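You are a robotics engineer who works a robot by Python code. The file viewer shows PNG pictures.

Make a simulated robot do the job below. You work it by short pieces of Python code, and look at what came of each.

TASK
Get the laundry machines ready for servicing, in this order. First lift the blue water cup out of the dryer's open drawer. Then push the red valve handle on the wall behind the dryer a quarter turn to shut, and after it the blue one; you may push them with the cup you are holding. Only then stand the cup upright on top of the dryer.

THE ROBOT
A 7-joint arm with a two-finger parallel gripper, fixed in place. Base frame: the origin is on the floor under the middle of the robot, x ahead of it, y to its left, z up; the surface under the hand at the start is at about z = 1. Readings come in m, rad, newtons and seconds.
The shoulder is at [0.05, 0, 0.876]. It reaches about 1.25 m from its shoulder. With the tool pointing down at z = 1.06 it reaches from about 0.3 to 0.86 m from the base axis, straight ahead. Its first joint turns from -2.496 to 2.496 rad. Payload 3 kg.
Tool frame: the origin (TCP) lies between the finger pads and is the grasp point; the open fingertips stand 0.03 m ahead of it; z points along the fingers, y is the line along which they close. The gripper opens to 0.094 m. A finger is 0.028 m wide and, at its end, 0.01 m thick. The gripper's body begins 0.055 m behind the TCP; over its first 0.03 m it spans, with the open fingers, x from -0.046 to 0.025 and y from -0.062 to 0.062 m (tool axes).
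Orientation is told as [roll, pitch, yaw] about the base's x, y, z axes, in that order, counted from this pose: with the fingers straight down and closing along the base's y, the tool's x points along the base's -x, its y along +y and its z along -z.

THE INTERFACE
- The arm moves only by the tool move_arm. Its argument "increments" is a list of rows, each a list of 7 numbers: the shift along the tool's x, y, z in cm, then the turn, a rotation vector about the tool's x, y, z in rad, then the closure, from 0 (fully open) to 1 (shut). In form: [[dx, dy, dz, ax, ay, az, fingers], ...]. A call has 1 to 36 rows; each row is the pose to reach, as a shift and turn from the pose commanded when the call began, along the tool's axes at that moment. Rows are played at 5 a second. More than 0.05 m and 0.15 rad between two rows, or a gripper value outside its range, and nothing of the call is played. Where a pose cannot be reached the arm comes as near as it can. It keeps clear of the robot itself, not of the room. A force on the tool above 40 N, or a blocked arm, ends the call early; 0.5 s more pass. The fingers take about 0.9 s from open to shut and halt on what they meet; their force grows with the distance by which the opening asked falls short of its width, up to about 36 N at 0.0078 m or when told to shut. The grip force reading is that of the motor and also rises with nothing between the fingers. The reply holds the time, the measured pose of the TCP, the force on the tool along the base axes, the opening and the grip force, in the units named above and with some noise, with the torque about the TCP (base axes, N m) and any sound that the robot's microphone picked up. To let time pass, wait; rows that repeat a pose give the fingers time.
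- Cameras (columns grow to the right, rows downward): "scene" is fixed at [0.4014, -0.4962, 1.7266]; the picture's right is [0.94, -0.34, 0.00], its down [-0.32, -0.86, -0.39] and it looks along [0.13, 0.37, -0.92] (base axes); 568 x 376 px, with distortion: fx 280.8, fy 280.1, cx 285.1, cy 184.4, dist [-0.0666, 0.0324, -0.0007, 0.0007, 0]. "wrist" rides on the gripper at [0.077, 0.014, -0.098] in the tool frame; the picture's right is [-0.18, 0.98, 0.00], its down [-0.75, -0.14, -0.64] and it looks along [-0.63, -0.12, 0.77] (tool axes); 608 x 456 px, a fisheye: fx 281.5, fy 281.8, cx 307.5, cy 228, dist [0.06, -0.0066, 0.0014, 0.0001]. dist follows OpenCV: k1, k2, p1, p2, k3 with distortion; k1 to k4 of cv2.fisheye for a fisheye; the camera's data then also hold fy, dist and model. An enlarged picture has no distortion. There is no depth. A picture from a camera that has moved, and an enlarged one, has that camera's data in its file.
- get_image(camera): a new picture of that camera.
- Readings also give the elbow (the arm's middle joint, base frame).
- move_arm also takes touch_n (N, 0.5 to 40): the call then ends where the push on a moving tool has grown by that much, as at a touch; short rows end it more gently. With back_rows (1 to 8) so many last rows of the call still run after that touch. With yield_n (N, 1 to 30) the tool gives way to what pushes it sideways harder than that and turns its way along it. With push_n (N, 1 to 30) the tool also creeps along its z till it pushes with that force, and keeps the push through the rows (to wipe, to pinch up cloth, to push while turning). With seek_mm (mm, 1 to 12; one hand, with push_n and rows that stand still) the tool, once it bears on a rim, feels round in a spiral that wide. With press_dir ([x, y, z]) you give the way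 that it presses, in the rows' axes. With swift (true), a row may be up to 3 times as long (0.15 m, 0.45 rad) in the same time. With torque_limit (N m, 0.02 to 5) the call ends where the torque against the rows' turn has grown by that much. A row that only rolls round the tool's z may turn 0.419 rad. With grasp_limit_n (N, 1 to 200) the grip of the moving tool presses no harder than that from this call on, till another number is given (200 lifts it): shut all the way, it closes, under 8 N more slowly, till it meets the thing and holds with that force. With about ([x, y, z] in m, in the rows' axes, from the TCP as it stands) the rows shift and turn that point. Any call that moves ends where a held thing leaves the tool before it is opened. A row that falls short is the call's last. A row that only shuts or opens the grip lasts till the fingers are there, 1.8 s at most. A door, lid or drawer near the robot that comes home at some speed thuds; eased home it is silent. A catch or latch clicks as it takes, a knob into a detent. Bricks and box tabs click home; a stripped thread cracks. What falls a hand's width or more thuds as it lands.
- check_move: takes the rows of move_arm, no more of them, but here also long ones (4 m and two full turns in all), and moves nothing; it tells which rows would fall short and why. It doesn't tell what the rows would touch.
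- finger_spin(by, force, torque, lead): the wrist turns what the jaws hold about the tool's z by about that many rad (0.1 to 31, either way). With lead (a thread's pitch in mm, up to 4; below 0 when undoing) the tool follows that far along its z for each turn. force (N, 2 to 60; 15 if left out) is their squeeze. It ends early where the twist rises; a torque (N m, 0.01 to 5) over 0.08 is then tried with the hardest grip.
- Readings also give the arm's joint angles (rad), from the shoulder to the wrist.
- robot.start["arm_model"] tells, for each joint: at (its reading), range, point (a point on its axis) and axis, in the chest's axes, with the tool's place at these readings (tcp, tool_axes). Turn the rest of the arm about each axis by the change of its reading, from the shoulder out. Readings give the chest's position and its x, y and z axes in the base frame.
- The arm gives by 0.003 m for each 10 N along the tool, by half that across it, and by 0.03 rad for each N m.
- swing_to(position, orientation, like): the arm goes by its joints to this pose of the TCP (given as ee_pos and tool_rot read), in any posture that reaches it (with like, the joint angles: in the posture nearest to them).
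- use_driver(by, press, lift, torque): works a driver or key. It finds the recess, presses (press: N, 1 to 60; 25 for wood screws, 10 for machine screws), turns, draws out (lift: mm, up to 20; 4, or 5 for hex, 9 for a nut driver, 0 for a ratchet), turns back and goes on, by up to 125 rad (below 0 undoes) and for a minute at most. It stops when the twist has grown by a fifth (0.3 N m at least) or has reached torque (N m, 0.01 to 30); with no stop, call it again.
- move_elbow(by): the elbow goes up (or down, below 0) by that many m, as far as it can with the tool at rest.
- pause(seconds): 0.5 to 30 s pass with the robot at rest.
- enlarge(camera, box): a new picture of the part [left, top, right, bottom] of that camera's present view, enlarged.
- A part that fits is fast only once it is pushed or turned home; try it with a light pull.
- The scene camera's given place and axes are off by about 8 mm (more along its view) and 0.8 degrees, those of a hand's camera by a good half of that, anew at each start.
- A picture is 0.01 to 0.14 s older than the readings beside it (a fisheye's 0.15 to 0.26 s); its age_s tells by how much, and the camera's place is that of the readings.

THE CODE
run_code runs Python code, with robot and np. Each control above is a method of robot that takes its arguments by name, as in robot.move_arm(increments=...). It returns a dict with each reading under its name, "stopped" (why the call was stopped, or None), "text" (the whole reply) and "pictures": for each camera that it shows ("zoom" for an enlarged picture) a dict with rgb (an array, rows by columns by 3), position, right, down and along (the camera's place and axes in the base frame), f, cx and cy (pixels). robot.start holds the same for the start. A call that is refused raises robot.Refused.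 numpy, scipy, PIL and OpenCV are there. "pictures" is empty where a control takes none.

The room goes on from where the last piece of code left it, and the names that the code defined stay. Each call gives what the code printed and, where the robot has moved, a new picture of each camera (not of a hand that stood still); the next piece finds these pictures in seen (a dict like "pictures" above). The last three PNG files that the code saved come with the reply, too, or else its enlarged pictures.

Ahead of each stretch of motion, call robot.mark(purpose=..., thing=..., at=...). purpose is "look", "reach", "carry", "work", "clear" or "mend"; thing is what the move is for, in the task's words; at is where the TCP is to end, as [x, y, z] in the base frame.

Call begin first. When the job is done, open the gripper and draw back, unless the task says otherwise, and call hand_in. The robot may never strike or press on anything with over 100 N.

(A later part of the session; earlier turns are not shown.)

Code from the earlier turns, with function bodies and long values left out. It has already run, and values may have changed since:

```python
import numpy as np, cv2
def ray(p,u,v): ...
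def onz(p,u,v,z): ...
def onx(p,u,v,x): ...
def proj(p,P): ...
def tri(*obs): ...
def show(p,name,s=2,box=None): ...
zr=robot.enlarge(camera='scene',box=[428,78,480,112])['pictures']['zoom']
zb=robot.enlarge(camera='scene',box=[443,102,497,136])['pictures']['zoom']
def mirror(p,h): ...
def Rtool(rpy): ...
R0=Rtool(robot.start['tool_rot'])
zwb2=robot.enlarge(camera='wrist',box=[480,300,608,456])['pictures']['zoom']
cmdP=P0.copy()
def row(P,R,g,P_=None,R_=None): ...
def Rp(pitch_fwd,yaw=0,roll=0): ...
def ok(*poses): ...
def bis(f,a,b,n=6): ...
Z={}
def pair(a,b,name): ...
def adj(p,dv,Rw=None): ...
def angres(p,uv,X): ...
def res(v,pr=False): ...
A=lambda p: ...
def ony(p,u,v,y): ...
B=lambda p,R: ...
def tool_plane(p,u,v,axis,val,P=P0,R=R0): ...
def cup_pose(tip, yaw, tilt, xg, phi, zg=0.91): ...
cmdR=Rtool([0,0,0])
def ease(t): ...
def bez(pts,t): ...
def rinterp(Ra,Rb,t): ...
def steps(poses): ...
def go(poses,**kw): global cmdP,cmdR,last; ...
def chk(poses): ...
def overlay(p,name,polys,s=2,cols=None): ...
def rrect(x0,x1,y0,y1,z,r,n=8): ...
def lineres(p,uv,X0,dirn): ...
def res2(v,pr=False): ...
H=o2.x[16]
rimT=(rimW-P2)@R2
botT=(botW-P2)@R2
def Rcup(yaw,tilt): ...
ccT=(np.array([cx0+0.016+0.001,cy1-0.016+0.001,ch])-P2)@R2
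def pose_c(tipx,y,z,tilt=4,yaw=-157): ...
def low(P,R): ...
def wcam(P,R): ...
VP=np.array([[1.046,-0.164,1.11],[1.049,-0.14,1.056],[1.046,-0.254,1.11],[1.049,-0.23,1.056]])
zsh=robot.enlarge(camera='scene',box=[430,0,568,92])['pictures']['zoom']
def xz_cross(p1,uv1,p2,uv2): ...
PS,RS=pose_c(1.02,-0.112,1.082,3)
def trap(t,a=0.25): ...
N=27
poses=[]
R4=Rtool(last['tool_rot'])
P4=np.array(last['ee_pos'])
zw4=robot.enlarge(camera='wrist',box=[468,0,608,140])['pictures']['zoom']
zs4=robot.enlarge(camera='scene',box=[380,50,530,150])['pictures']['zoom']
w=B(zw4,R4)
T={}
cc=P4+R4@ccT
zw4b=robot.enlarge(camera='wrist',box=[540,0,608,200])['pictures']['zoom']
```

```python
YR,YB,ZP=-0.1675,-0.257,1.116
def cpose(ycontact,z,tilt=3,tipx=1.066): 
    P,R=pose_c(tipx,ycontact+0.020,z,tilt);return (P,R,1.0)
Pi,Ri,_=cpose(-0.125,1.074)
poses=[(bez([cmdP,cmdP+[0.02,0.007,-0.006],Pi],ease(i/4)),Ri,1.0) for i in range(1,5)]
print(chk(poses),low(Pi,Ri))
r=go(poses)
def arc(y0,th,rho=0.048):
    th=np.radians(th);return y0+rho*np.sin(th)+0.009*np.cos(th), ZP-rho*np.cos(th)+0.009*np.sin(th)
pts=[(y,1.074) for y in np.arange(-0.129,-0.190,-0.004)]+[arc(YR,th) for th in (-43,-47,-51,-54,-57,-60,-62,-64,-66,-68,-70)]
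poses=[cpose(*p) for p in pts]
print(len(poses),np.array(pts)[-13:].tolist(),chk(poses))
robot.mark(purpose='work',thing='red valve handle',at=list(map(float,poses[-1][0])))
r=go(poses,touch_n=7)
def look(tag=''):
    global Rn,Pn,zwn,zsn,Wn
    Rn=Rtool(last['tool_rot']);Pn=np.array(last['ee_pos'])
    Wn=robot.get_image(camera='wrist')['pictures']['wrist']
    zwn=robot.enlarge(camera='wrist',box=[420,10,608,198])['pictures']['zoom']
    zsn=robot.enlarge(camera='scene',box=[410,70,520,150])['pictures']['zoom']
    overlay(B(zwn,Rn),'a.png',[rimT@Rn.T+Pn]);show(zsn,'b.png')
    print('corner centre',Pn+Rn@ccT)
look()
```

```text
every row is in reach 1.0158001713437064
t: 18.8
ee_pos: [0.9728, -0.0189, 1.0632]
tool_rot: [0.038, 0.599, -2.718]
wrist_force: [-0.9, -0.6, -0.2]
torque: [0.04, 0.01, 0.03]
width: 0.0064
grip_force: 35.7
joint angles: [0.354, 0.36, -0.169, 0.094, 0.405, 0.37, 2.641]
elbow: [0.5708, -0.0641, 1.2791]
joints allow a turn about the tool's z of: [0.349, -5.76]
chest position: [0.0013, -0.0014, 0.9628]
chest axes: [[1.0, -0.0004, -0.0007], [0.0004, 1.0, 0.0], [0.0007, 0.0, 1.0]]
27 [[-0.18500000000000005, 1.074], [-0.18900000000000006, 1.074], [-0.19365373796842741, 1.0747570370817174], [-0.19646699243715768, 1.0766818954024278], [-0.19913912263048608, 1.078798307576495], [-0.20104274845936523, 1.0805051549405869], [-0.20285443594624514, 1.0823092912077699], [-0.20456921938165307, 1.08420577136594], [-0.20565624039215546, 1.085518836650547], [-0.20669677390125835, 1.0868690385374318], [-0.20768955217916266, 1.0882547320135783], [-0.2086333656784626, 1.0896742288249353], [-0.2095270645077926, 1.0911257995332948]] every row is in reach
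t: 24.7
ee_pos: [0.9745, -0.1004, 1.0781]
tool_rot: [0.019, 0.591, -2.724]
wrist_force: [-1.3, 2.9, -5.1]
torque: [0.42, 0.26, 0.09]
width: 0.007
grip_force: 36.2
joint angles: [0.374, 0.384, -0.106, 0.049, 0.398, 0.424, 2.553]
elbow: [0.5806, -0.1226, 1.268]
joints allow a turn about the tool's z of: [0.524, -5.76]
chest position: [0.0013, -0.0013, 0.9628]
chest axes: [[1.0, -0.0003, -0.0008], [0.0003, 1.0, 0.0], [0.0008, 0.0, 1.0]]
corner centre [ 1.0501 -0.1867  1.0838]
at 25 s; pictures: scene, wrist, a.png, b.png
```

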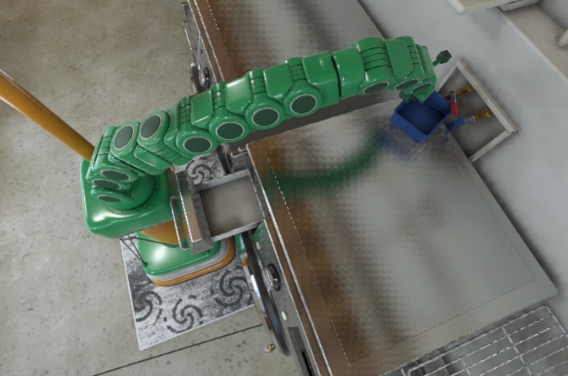

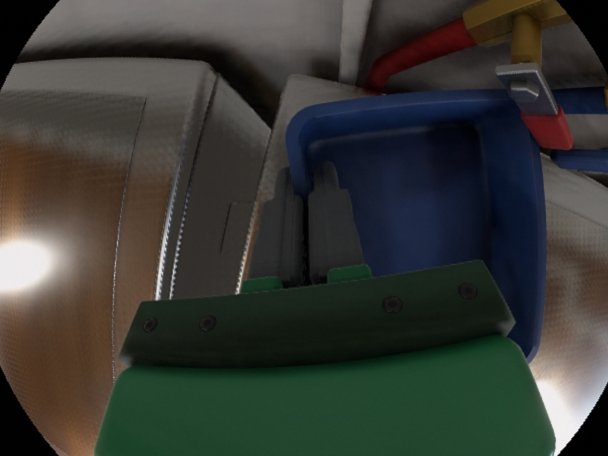

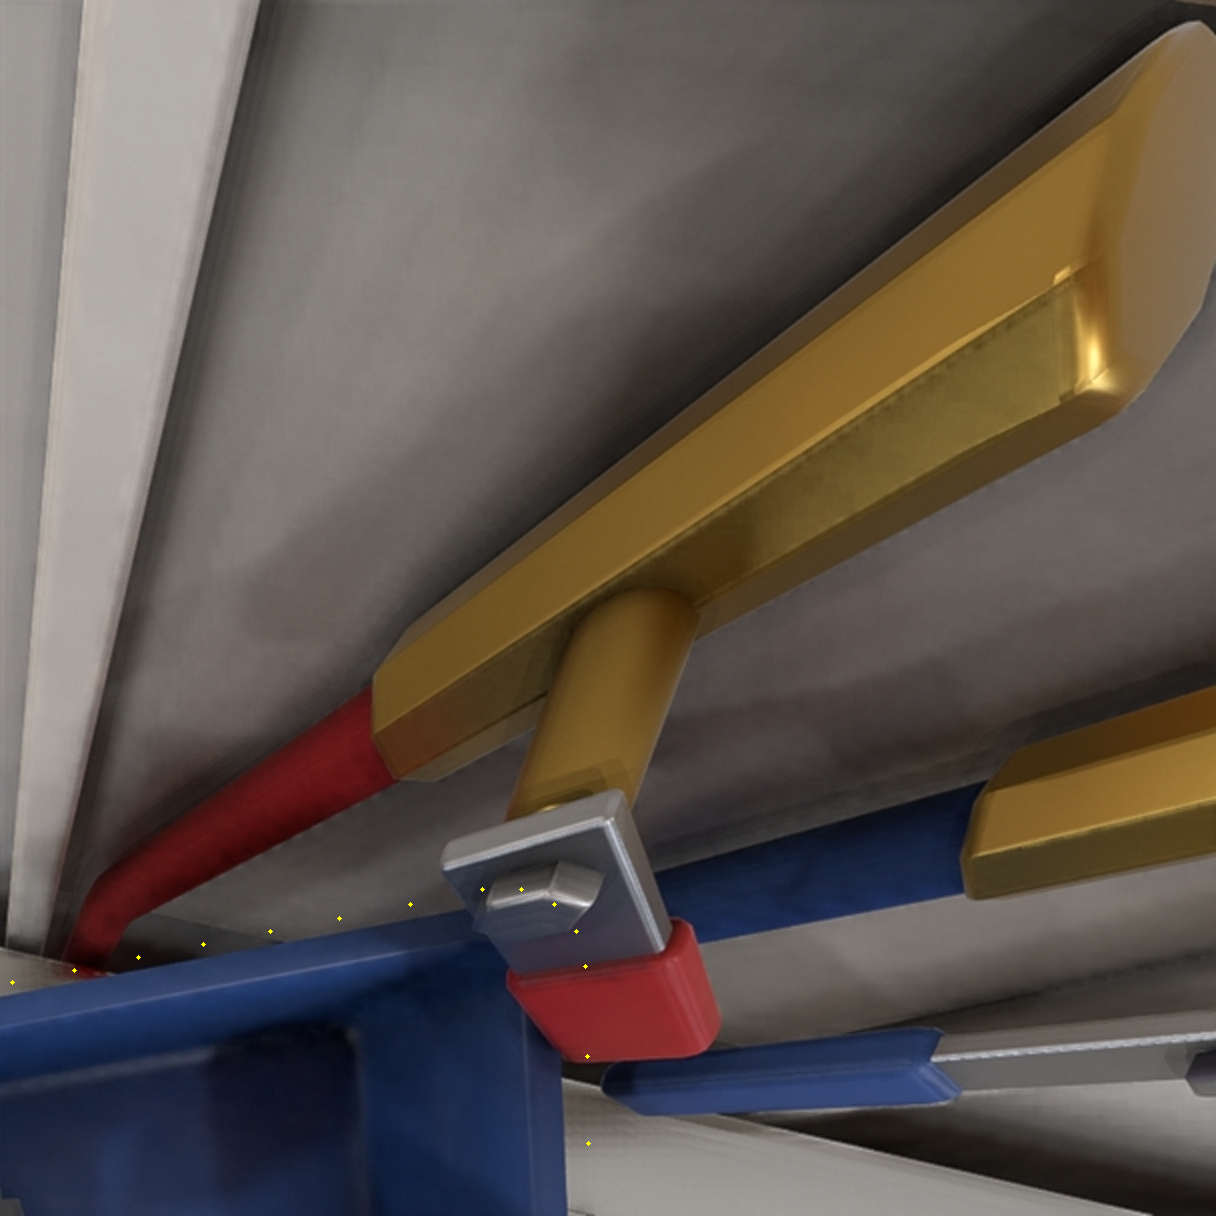

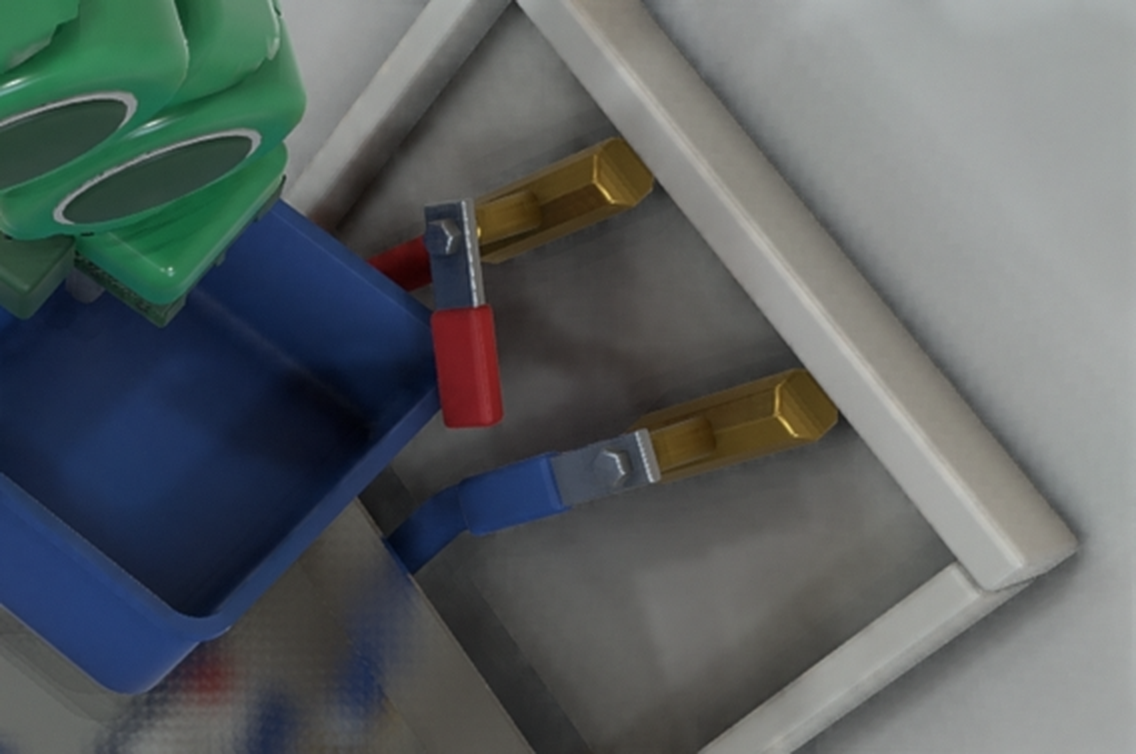

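```python
def ang(p,a,b,x=1.043):
    Pa=onx(p,a[0]/2,a[1]/2,x);Pb=onx(p,b[0]/2,b[1]/2,x);d=Pb-Pa
    return round(float(np.degrees(np.arctan2(d[1],-d[2]))),1),Pa,Pb
print('start',ang(A(zr),(565,288),(201,440)),ang(A(zr),(598,400),(240,560)))
print('start blue',ang(A(zb),(617,310),(222,420)))
print('now',ang(A(zsn),(425,207),(437,310)),ang(A(zsn),(431,315),(443,425)),ang(A(zsn),(463,204),(475,307)))
print('wrist',ang(B(zwn,Rn),(608,820),(657,952),1.045),ang(B(zwn,Rn),(443,868),(522,972),1.045))
print(robot.pause(seconds=0.5)['text']) if False else None
zq=robot.enlarge(camera='scene',box=[436,82,484,118])['pictures']['zoom'];show(zq,'a.png')
```

```text
start (24.8, array([ 1.043 , -0.1643,  1.1287]), array([ 1.043 , -0.1354,  1.0662])) (22.5, array([ 1.043 , -0.1784,  1.1224]), array([ 1.043 , -0.1523,  1.0594]))
start blue (24.7, array([ 1.043 , -0.2537,  1.128 ]), array([ 1.043 , -0.2249,  1.0655]))
now (-53.8, array([ 1.043 , -0.1556,  1.1167]), array([ 1.043 , -0.1813,  1.0979])) (-53.2, array([ 1.043 , -0.1808,  1.095 ]), array([ 1.043 , -0.2088,  1.0742])) (-54.1, array([ 1.043 , -0.1648,  1.128 ]), array([ 1.043 , -0.1902,  1.1096]))
wrist (-53.3, array([ 1.045 , -0.1632,  1.1298]), array([ 1.045 , -0.1889,  1.1107])) (-54.7, array([ 1.045 , -0.1546,  1.1178]), array([ 1.045 , -0.1806,  1.0994]))
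at 25 s; pictures: a.png
```

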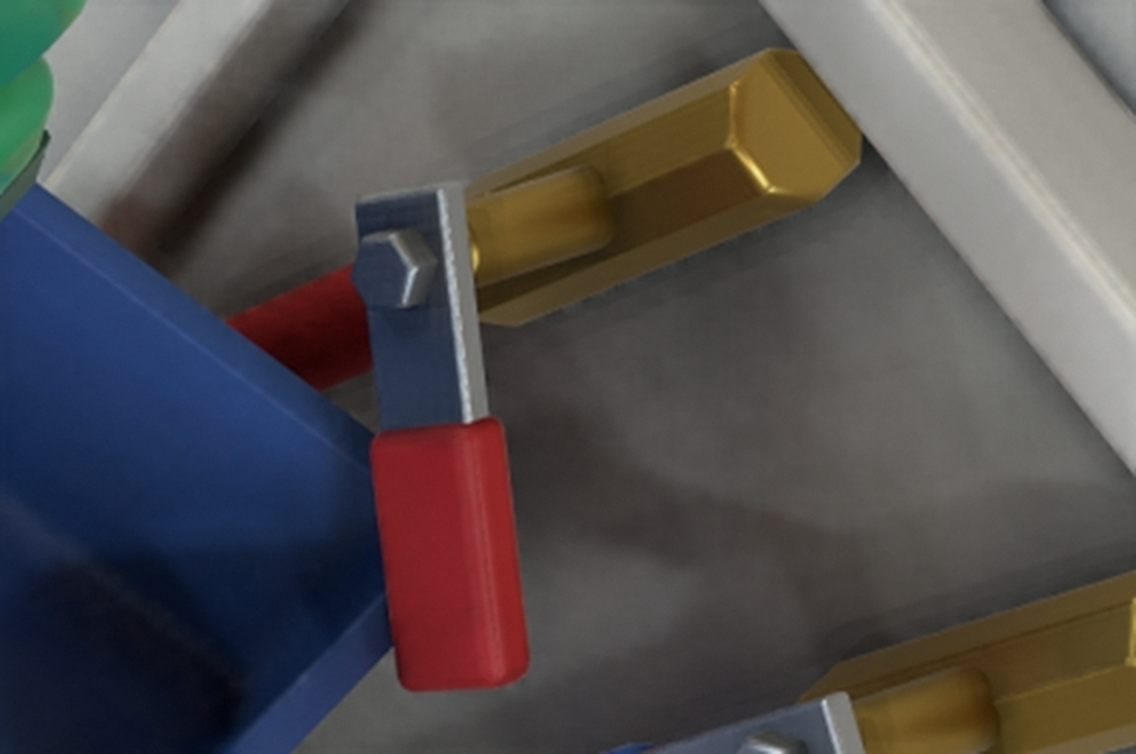

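```python
p0=np.array(pts[-1]);p1=np.array([-0.2185,1.1025])
poses=[cpose(*(p0+(p1-p0)*t)) for t in np.linspace(0,1,7)[1:]]
print(chk(poses))
robot.mark(purpose='work',thing='red valve handle',at=list(map(float,poses[-1][0])))
r=go(poses,touch_n=4)
look()
zq=robot.enlarge(camera='scene',box=[436,82,484,118])['pictures']['zoom'];show(zq,'b.png')
```

```text
every row is in reach
t: 26.2
ee_pos: [0.9731, -0.1086, 1.0883]
tool_rot: [0.007, 0.589, -2.724]
wrist_force: [-1.9, 4.0, -6.2]
torque: [0.57, 0.41, 0.15]
width: 0.0074
grip_force: 36.5
joint angles: [0.4, 0.396, -0.113, 0.023, 0.4, 0.449, 2.573]
elbow: [0.5804, -0.1338, 1.2646]
joints allow a turn about the tool's z of: [0.524, -5.585]
chest position: [0.0014, -0.0013, 0.9628]
chest axes: [[1.0, -0.0002, -0.0008], [0.0002, 1.0, 0.0], [0.0008, 0.0, 1.0]]
corner centre [ 1.0493 -0.1945  1.0928]
at 26 s; pictures: scene, wrist, a.png, b.png
```

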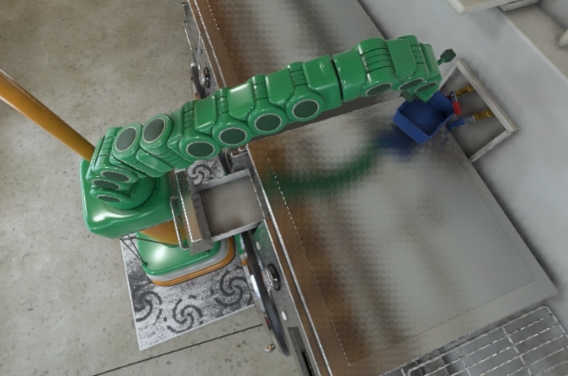

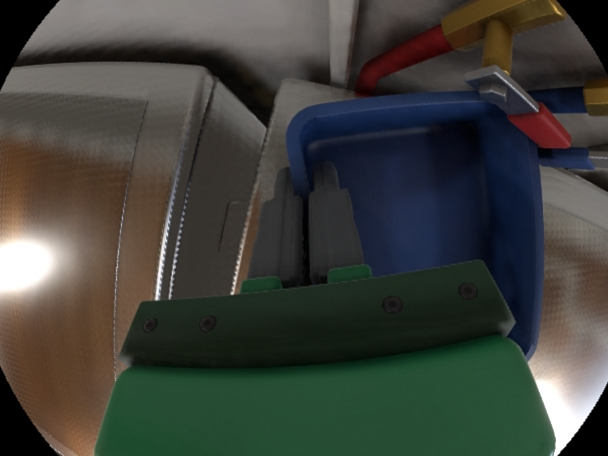

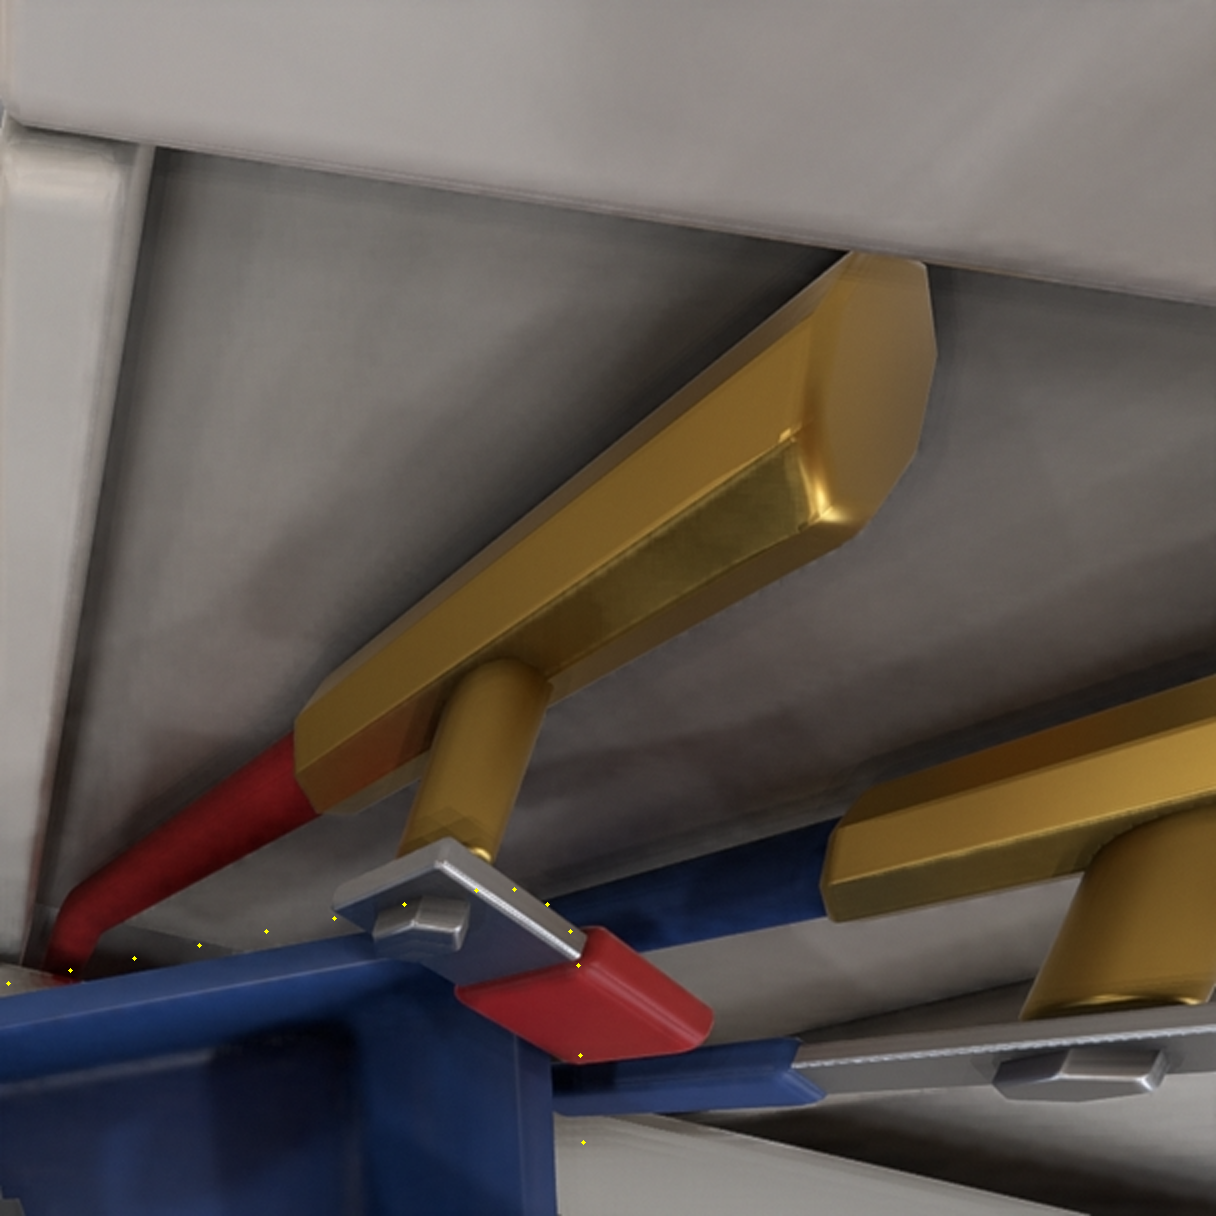

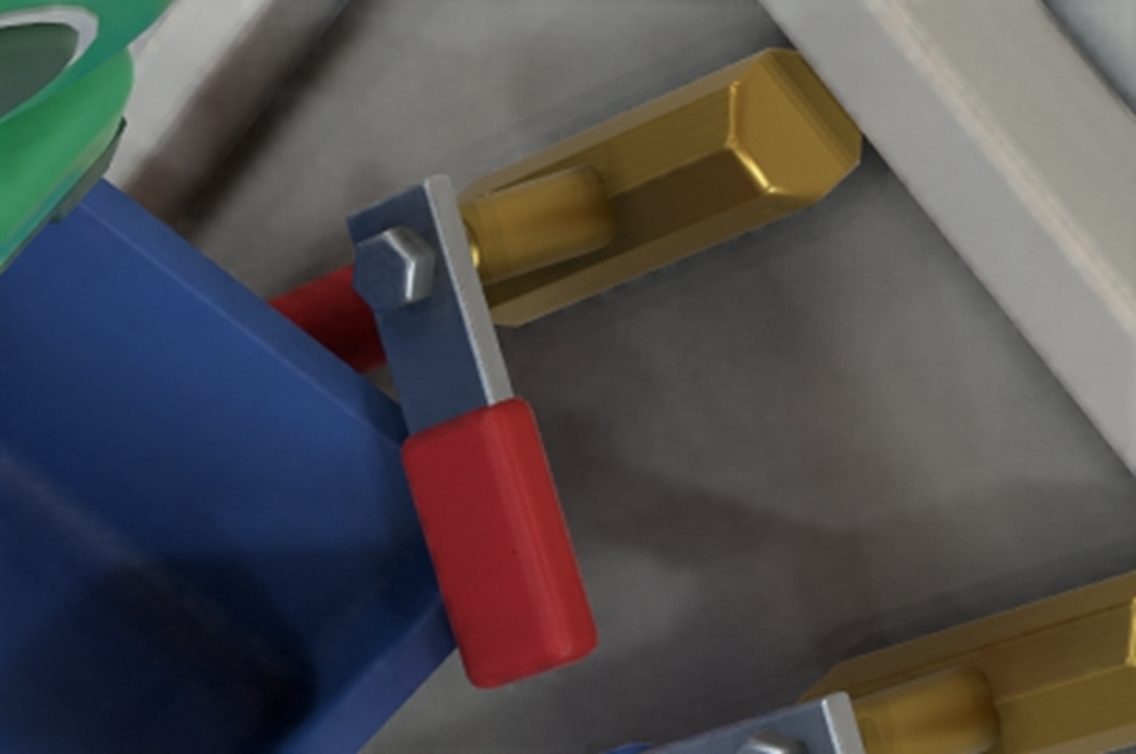

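```python
q=A(zq)
print(ang(q,(403,455),(468,680))[0],ang(q,(347,222),(408,432))[0],ang(q,(446,178),(513,397),1.048)[0],ang(q,(530,405),(597,635),1.049)[0])
print('start edges',ang(A(zr),(205,437),(385,357))[0]-180,ang(A(zr),(405,357),(565,288))[0]-180,ang(A(zr),(422,473),(598,402))[0]-180,ang(A(zb),(432,365),(617,311))[0]-180,ang(A(zb),(458,476),(648,421))[0]-180,ang(A(zb),(268,537),(470,481))[0]-180)
print('red low corner',onx(q,472/2,686/2,1.043))
print('wrist',ang(B(zwn,Rn),(440,863),(577,957),1.045)[0],ang(B(zwn,Rn),(458,995),(560,1058),1.043)[0])
```

```text
-65.7 -65.8 -66.9 -66.0
start edges -336.1 -335.7 -335.7 -335.9 -336.9 -336.5
red low corner [ 1.043  -0.2172  1.0844]
wrist -66.4 -64.8
at 26 s; pictures: none, as the robot has not moved
```

```python
poses=[cpose(-0.2185+0.003*ease(t),1.1025+(1.074-1.1025)*ease(t)) for t in (1/3,2/3,1)]
print(chk(poses))
robot.mark(purpose='reach',thing='blue valve handle',at=list(map(float,poses[-1][0])))
r=go(poses)
look()
overlay(B(Wn,Rn),'c.png',[rimT@Rn.T+Pn])
bp=[(y,1.074,3) for y in np.arange(-0.220,-0.281,-0.0042)]
for th in (-38,-42,-46,-50,-53,-56,-59,-61,-63,-64.5,-66):
    y,z=arc(YB,th,0.05);k=(abs(th)-34)/32
    bp.append((y-0.004-0.005*k,max(1.0745,z+0.004+0.011*k),3+3*k))
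print(np.round(bp,4).tolist())
bposes=[cpose(*p) for p in bp]
print(len(bposes),chk(bposes),min(low(P,R) for P,R,g in bposes))
```

```text
every row is in reach
t: 27.1
ee_pos: [0.9742, -0.1103, 1.0639]
tool_rot: [0.04, 0.601, -2.717]
wrist_force: [0.1, -0.8, -0.7]
torque: [0.07, 0.01, 0.03]
width: 0.0067
grip_force: 35.8
joint angles: [0.405, 0.38, -0.126, 0.066, 0.408, 0.4, 2.532]
elbow: [0.5777, -0.1284, 1.2653]
joints allow a turn about the tool's z of: [0.524, -5.76]
chest position: [0.0013, -0.0014, 0.9628]
chest axes: [[1.0, -0.0002, -0.0007], [0.0002, 1.0, 0.0], [0.0007, 0.0, 1.0]]
corner centre [ 1.0492 -0.1969  1.0718]
[[-0.22, 1.074, 3.0], [-0.2242, 1.074, 3.0], [-0.2284, 1.074, 3.0], [-0.2326, 1.074, 3.0], [-0.2368, 1.074, 3.0], [-0.241, 1.074, 3.0], [-0.2452, 1.074, 3.0], [-0.2494, 1.074, 3.0], [-0.2536, 1.074, 3.0], [-0.2578, 1.074, 3.0], [-0.262, 1.074, 3.0], [-0.2662, 1.074, 3.0], [-0.2704, 1.074, 3.0], [-0.2746, 1.074, 3.0], [-0.2788, 1.074, 3.0], [-0.2853, 1.0764, 3.375], [-0.289, 1.0796, 3.75], [-0.2926, 1.0829, 4.125], [-0.296, 1.0865, 4.5], [-0.2985, 1.0893, 4.7812], [-0.3009, 1.0921, 5.0625], [-0.3031, 1.0951, 5.3438], [-0.3046, 1.0972, 5.5312], [-0.306, 1.0993, 5.7188], [-0.307, 1.1008, 5.8594], [-0.308, 1.1024, 6.0]]
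26 every row is in reach 1.0158001713437064
at 27 s; pictures: scene, wrist, a.png, b.png, c.png
```

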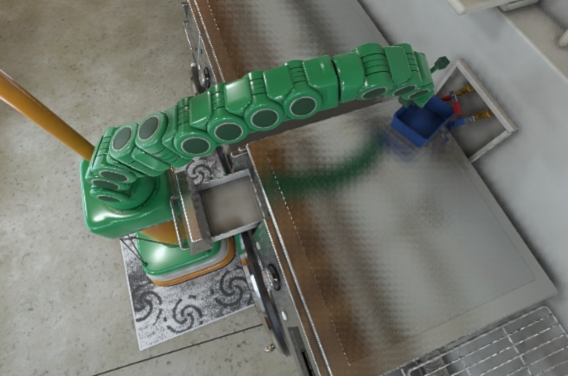

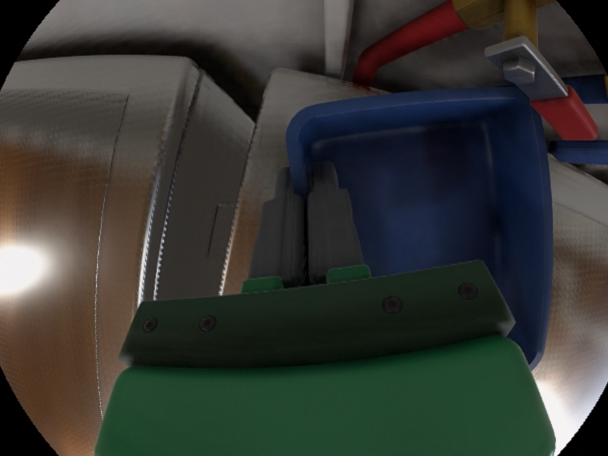

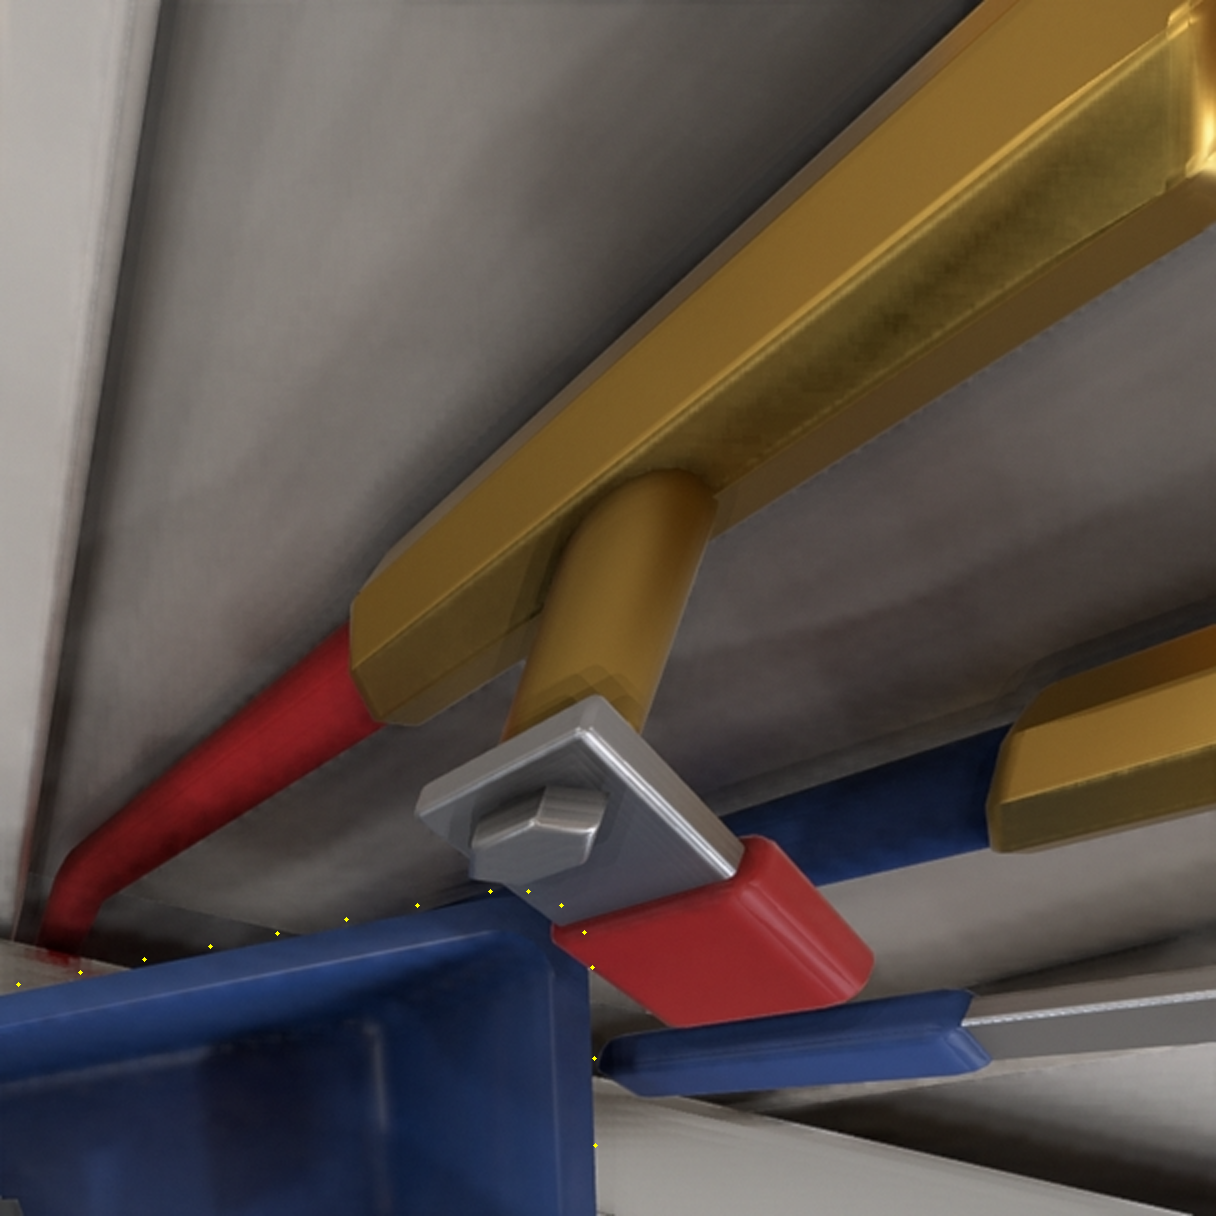

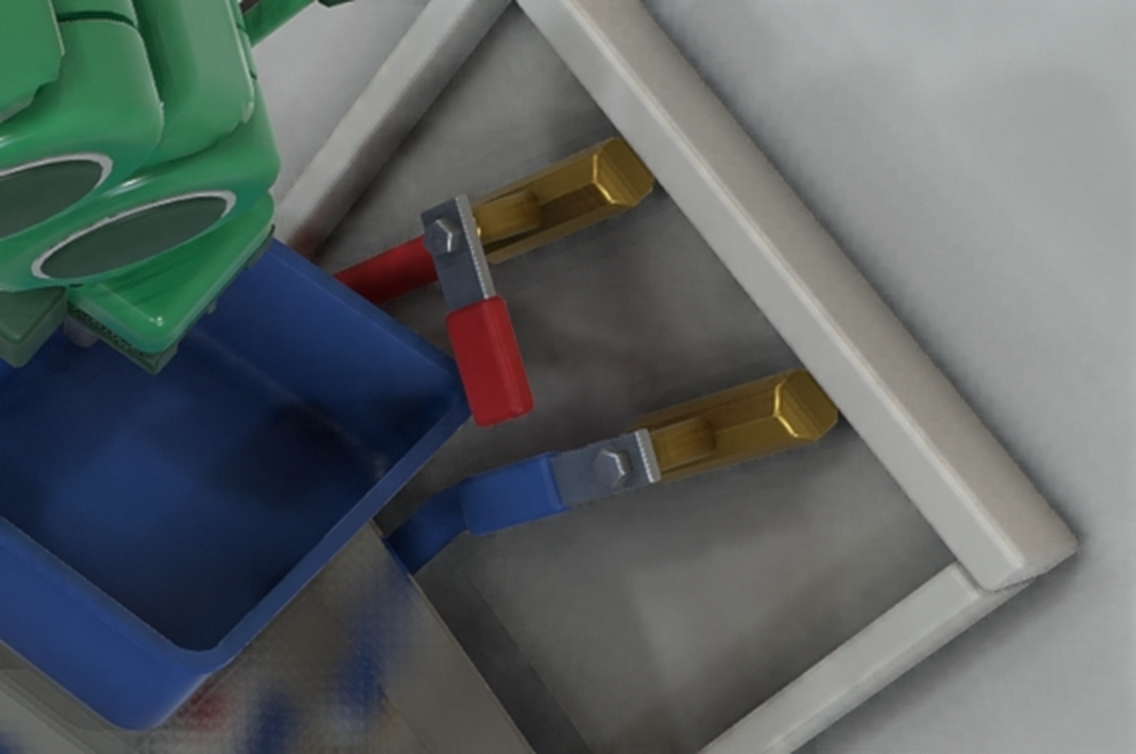

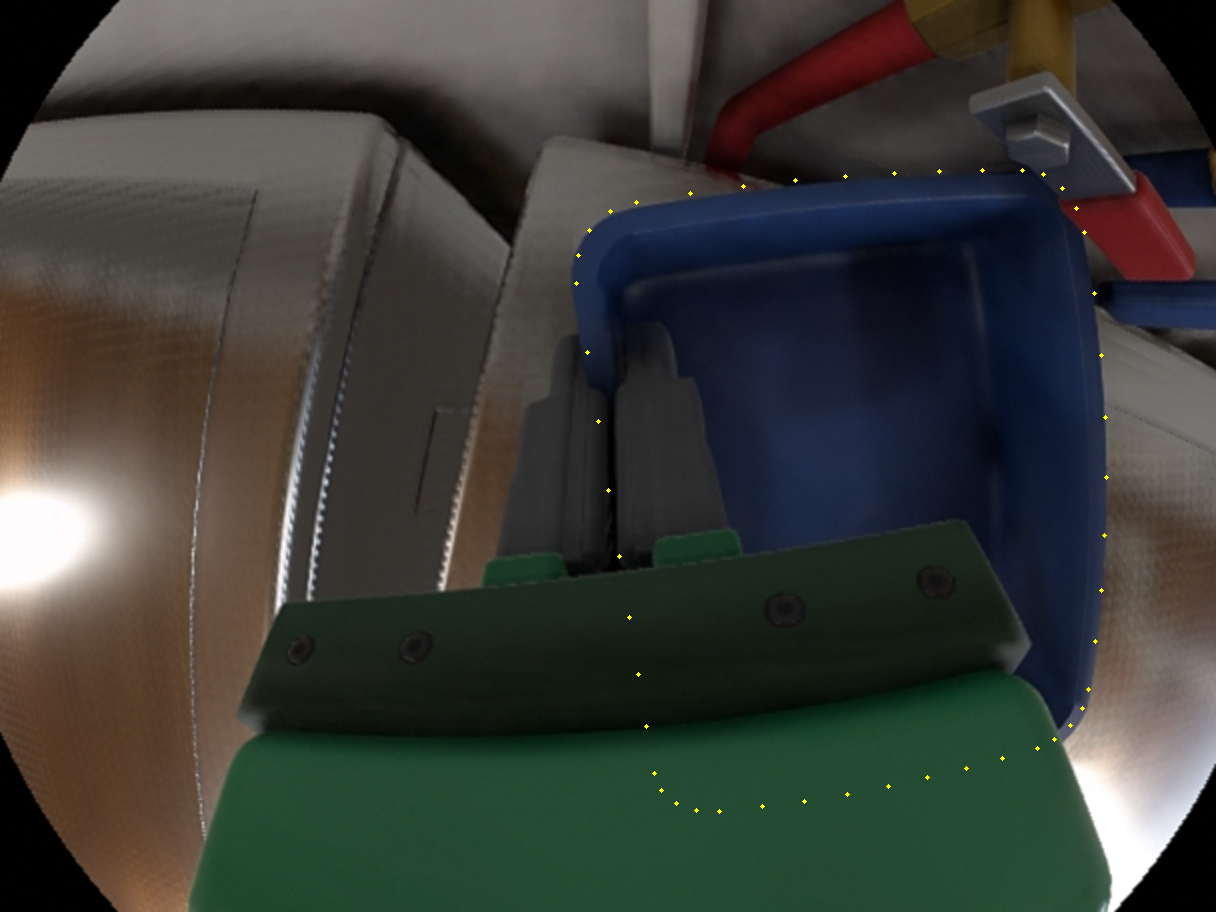

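```python
robot.mark(purpose='work',thing='blue valve handle',at=list(map(float,bposes[-1][0])))
r=go(bposes,touch_n=10)
look()
zq2=robot.enlarge(camera='scene',box=[440,84,512,144])['pictures']['zoom'];show(zq2,'b.png')
```

```text
t: 32.7
ee_pos: [0.9738, -0.1997, 1.0848]
tool_rot: [0.043, 0.632, -2.708]
wrist_force: [-1.7, 5.5, -7.5]
torque: [0.66, 0.45, 0.19]
width: 0.0072
grip_force: 36.1
joint angles: [0.44, 0.422, -0.07, -0.01, 0.417, 0.464, 2.459]
elbow: [0.5769, -0.1897, 1.2393]
joints allow a turn about the tool's z of: [0.524, -5.585]
chest position: [0.0014, -0.0013, 0.9628]
chest axes: [[1.0, -0.0001, -0.0009], [0.0001, 1.0, 0.0], [0.0009, 0.0, 1.0]]
corner centre [ 1.0492 -0.2858  1.094 ]
at 33 s; pictures: scene, wrist, a.png, b.png
```

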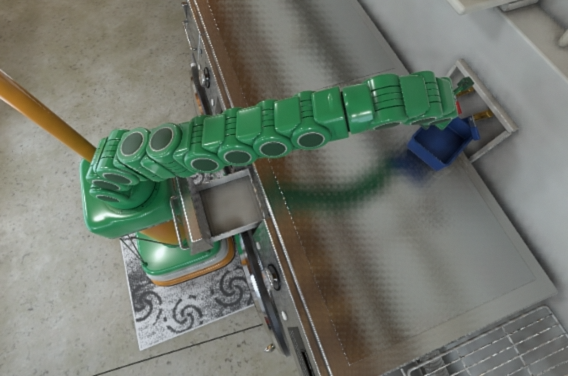

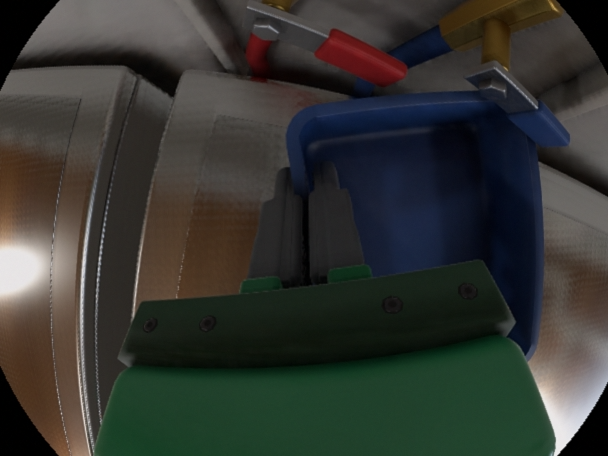

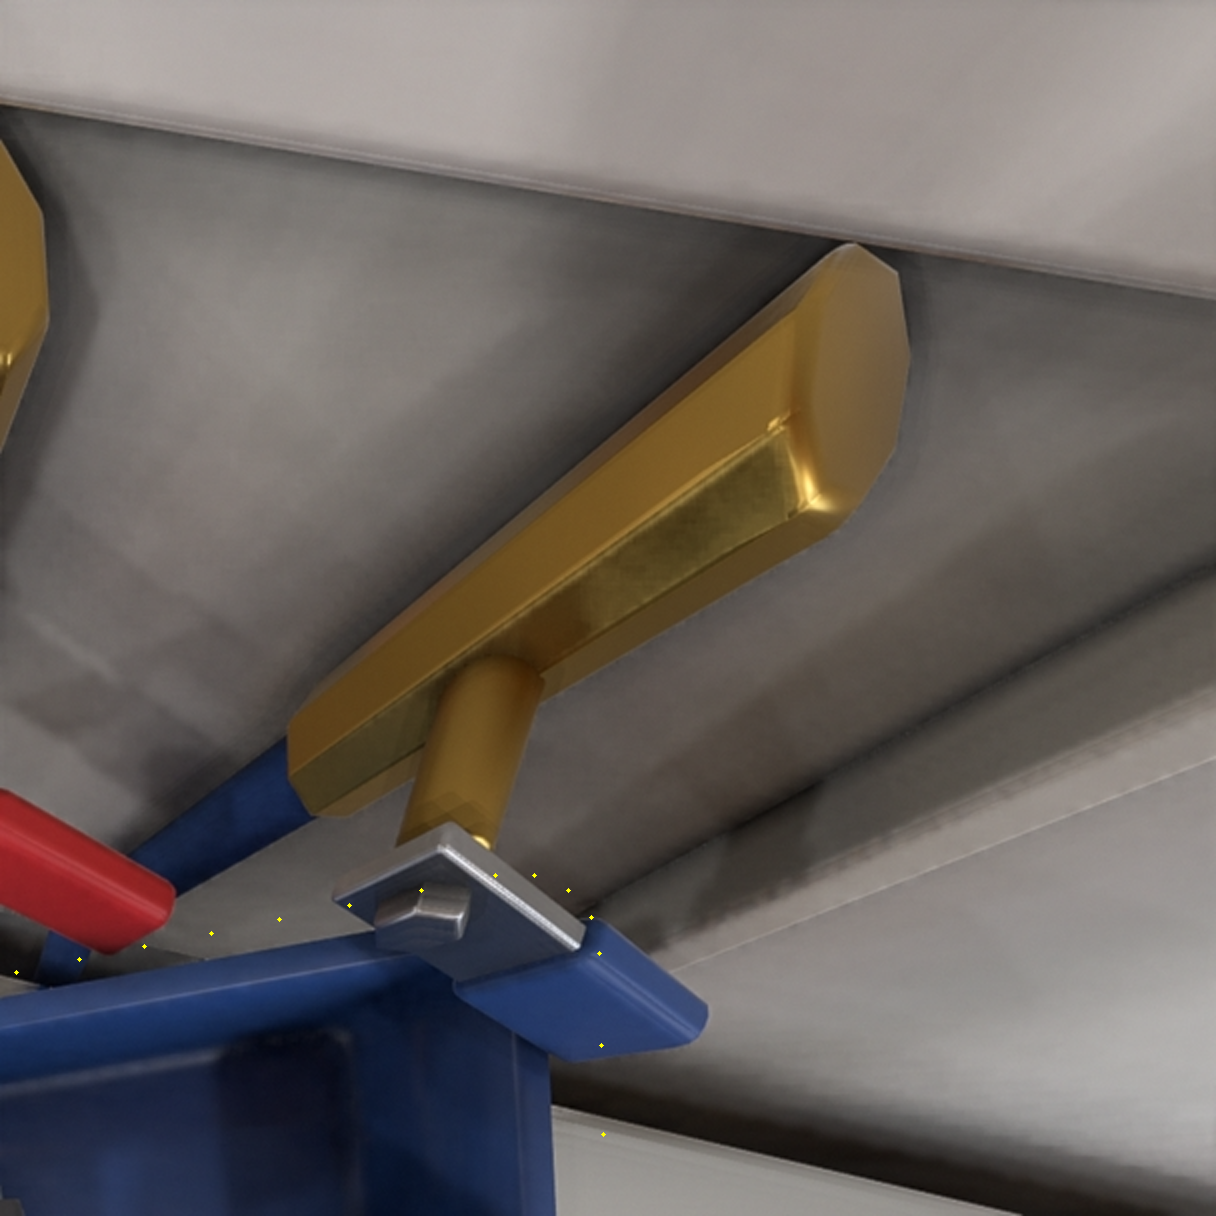

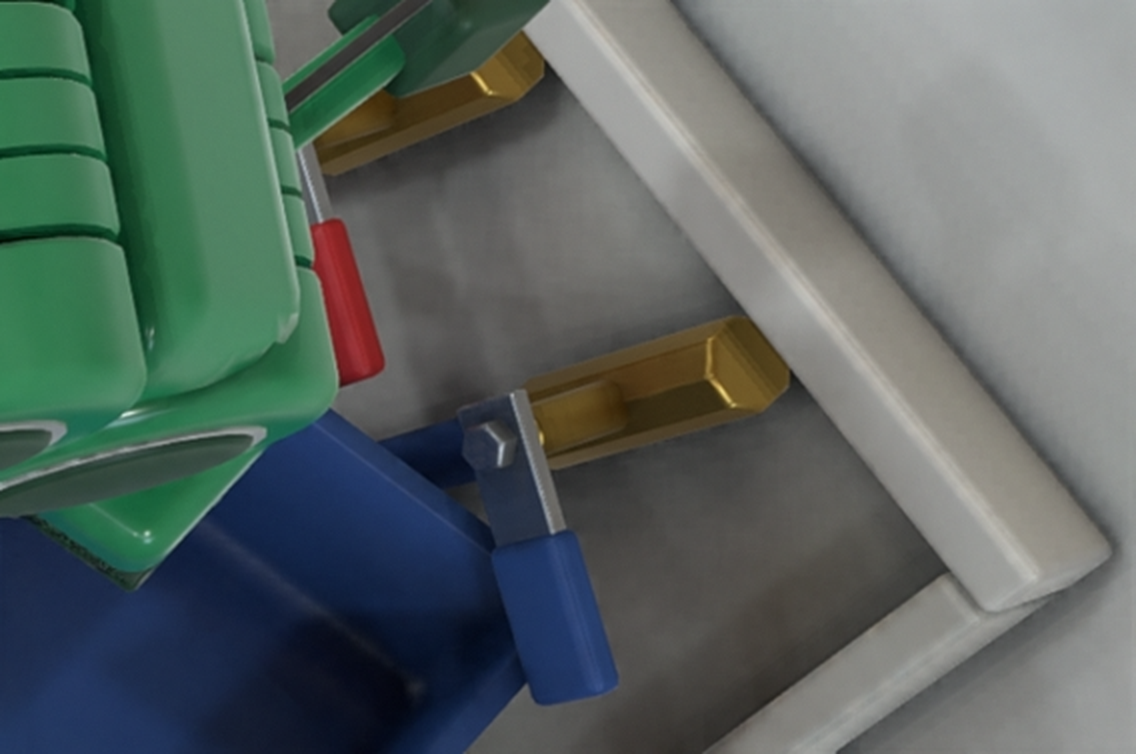

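```python
q=A(zq2)
print('blue',ang(q,(492,560),(532,697))[0],ang(q,(457,412),(496,545))[0],ang(q,(526,393),(566,530),1.048)[0],ang(q,(578,540),(618,680),1.049)[0])
print('red',ang(q,(345,227),(385,365),1.049)[0])
print('wrist blue',ang(B(zwn,Rn),(440,848),(577,947),1.045)[0])
# placing plan
RP=Rcup(-157,0)
ctrT=botT.mean(0)
CEN=np.array([0.86,-0.27,H])
PP=CEN-RP@ctrT
print(PP,low(PP,RP),(botT@RP.T+PP)[:,2].max(),(botT@RP.T+PP).min(0),(botT@RP.T+PP).max(0))
Pa,Ra,_=cpose(-0.305,1.079,5)
Pb,Rb,_=cpose(-0.300,1.076,4,tipx=1.045)
hov=PP+[0,0,0.012]
poses=[((cmdP+Pa)/2,rinterp(cmdR,Ra,0.5),1.0),(Pa,Ra,1.0)]
N=7
for i in range(1,N+1):
    t=ease(i/N);poses.append((bez([Pa,Pa+[-0.05,0.003,0.0],hov+[0.01,0,0.012],hov],t),rinterp(Ra,RP,t),1.0))
print(steps(poses),chk(poses))
for P,R,g in poses: print((P+R@ccT).round(4),round(low(P,R),4))
```

```text
blue -66.1 -66.2 -66.1 -65.8
red -65.9
wrist blue -67.0
[ 0.8605 -0.204   1.0443] 0.9971588764987156 0.998200593408224 [ 0.77   -0.3521  0.9972] [ 0.95   -0.1879  0.9982]
(np.float64(0.02836639958660718), 0.018572745684487645) every row is in reach
[ 1.05   -0.2865  1.0907] 1.0252
[ 1.05  -0.285  1.079] 1.015
[ 1.0417 -0.2846  1.0786] 1.0153
[ 1.0202 -0.2845  1.0773] 1.0162
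[ 0.9921 -0.2857  1.0752] 1.0169
[ 0.9652 -0.288   1.0716] 1.0164
[ 0.9465 -0.2899  1.0665] 1.0143
[ 0.9378 -0.2907  1.0615] 1.0112
[ 0.9358 -0.2908  1.0591] 1.0092
at 33 s; pictures: scene, wrist
```

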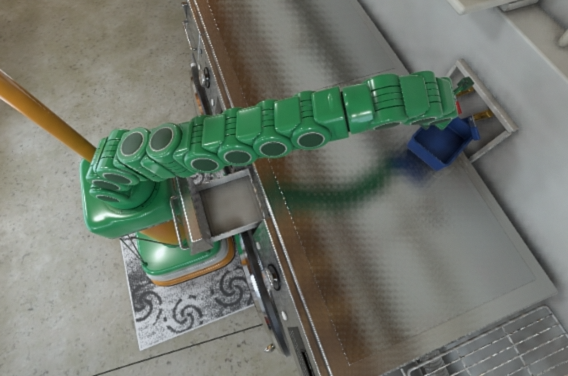

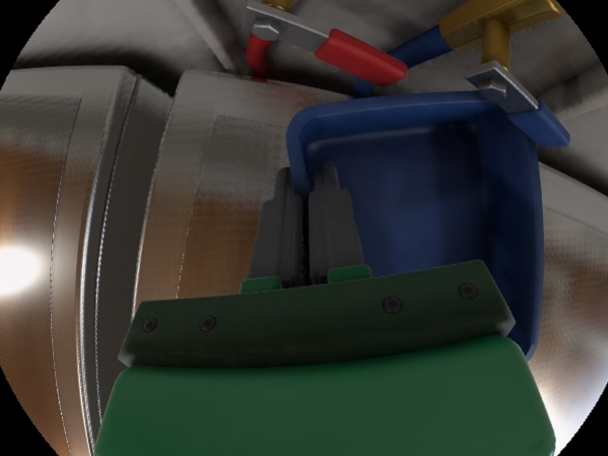

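```python
hov=PP+[0,0,0.014]
poses=[((cmdP+Pa)/2,rinterp(cmdR,Ra,0.5),1.0),(Pa,Ra,1.0)]
for i in range(1,N+1):
    t=ease(i/N);poses.append((bez([Pa,Pa+[-0.05,0.003,0.0],hov+[0.01,0,0.012],hov],t),rinterp(Ra,RP,t),1.0))
robot.mark(purpose='carry',thing='blue water cup',at=list(map(float,PP)))
r=go(poses)
poses=[(hov-[0,0,0.002*i],RP,1.0) for i in range(1,13)]
r=go(poses,touch_n=3)
look()
zs6=robot.enlarge(camera='scene',box=[370,80,520,200])['pictures']['zoom'];show(zs6,'b.png')
overlay(B(Wn,Rn),'a.png',[rimT@Rn.T+Pn]);print(low(Pn,Rn))
```

```text
t: 35.1
ee_pos: [0.8593, -0.2034, 1.0569]
tool_rot: [-0.001, 0.557, -2.74]
wrist_force: [0.9, 0.7, -1.7]
torque: [0.01, -0.03, 0.02]
width: 0.0066
grip_force: 35.9
joint angles: [0.452, 0.279, -0.056, 0.225, 0.527, 0.344, 2.197]
elbow: [0.4952, -0.1744, 1.3393]
joints allow a turn about the tool's z of: [0.698, -5.061]
chest position: [0.0012, -0.0014, 0.9628]
chest axes: [[1.0, -0.0001, -0.0006], [0.0001, 1.0, 0.0001], [0.0006, -0.0001, 1.0]]
t: 37.0
ee_pos: [0.8596, -0.203, 1.0469]
tool_rot: [-0.001, 0.557, -2.74]
wrist_force: [0.5, 0.0, -0.9]
torque: [0.03, 0.01, 0.04]
width: 0.0066
grip_force: 35.6
joint angles: [0.447, 0.279, -0.054, 0.23, 0.529, 0.337, 2.185]
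elbow: [0.4983, -0.1746, 1.3331]
joints allow a turn about the tool's z of: [0.698, -5.236]
chest position: [0.0012, -0.0014, 0.9628]
chest axes: [[1.0, -0.0001, -0.0006], [0.0001, 1.0, 0.0001], [0.0006, -0.0001, 1.0]]
stopped in row 7: the force on the tool changed by as much as was asked; the commanded pose now lies on the row's line, as far along as the tool got
corner centre [ 0.9349 -0.2897  1.0496]
0.9996510213852513
at 37 s; pictures: scene, wrist, b.png, a.png
```

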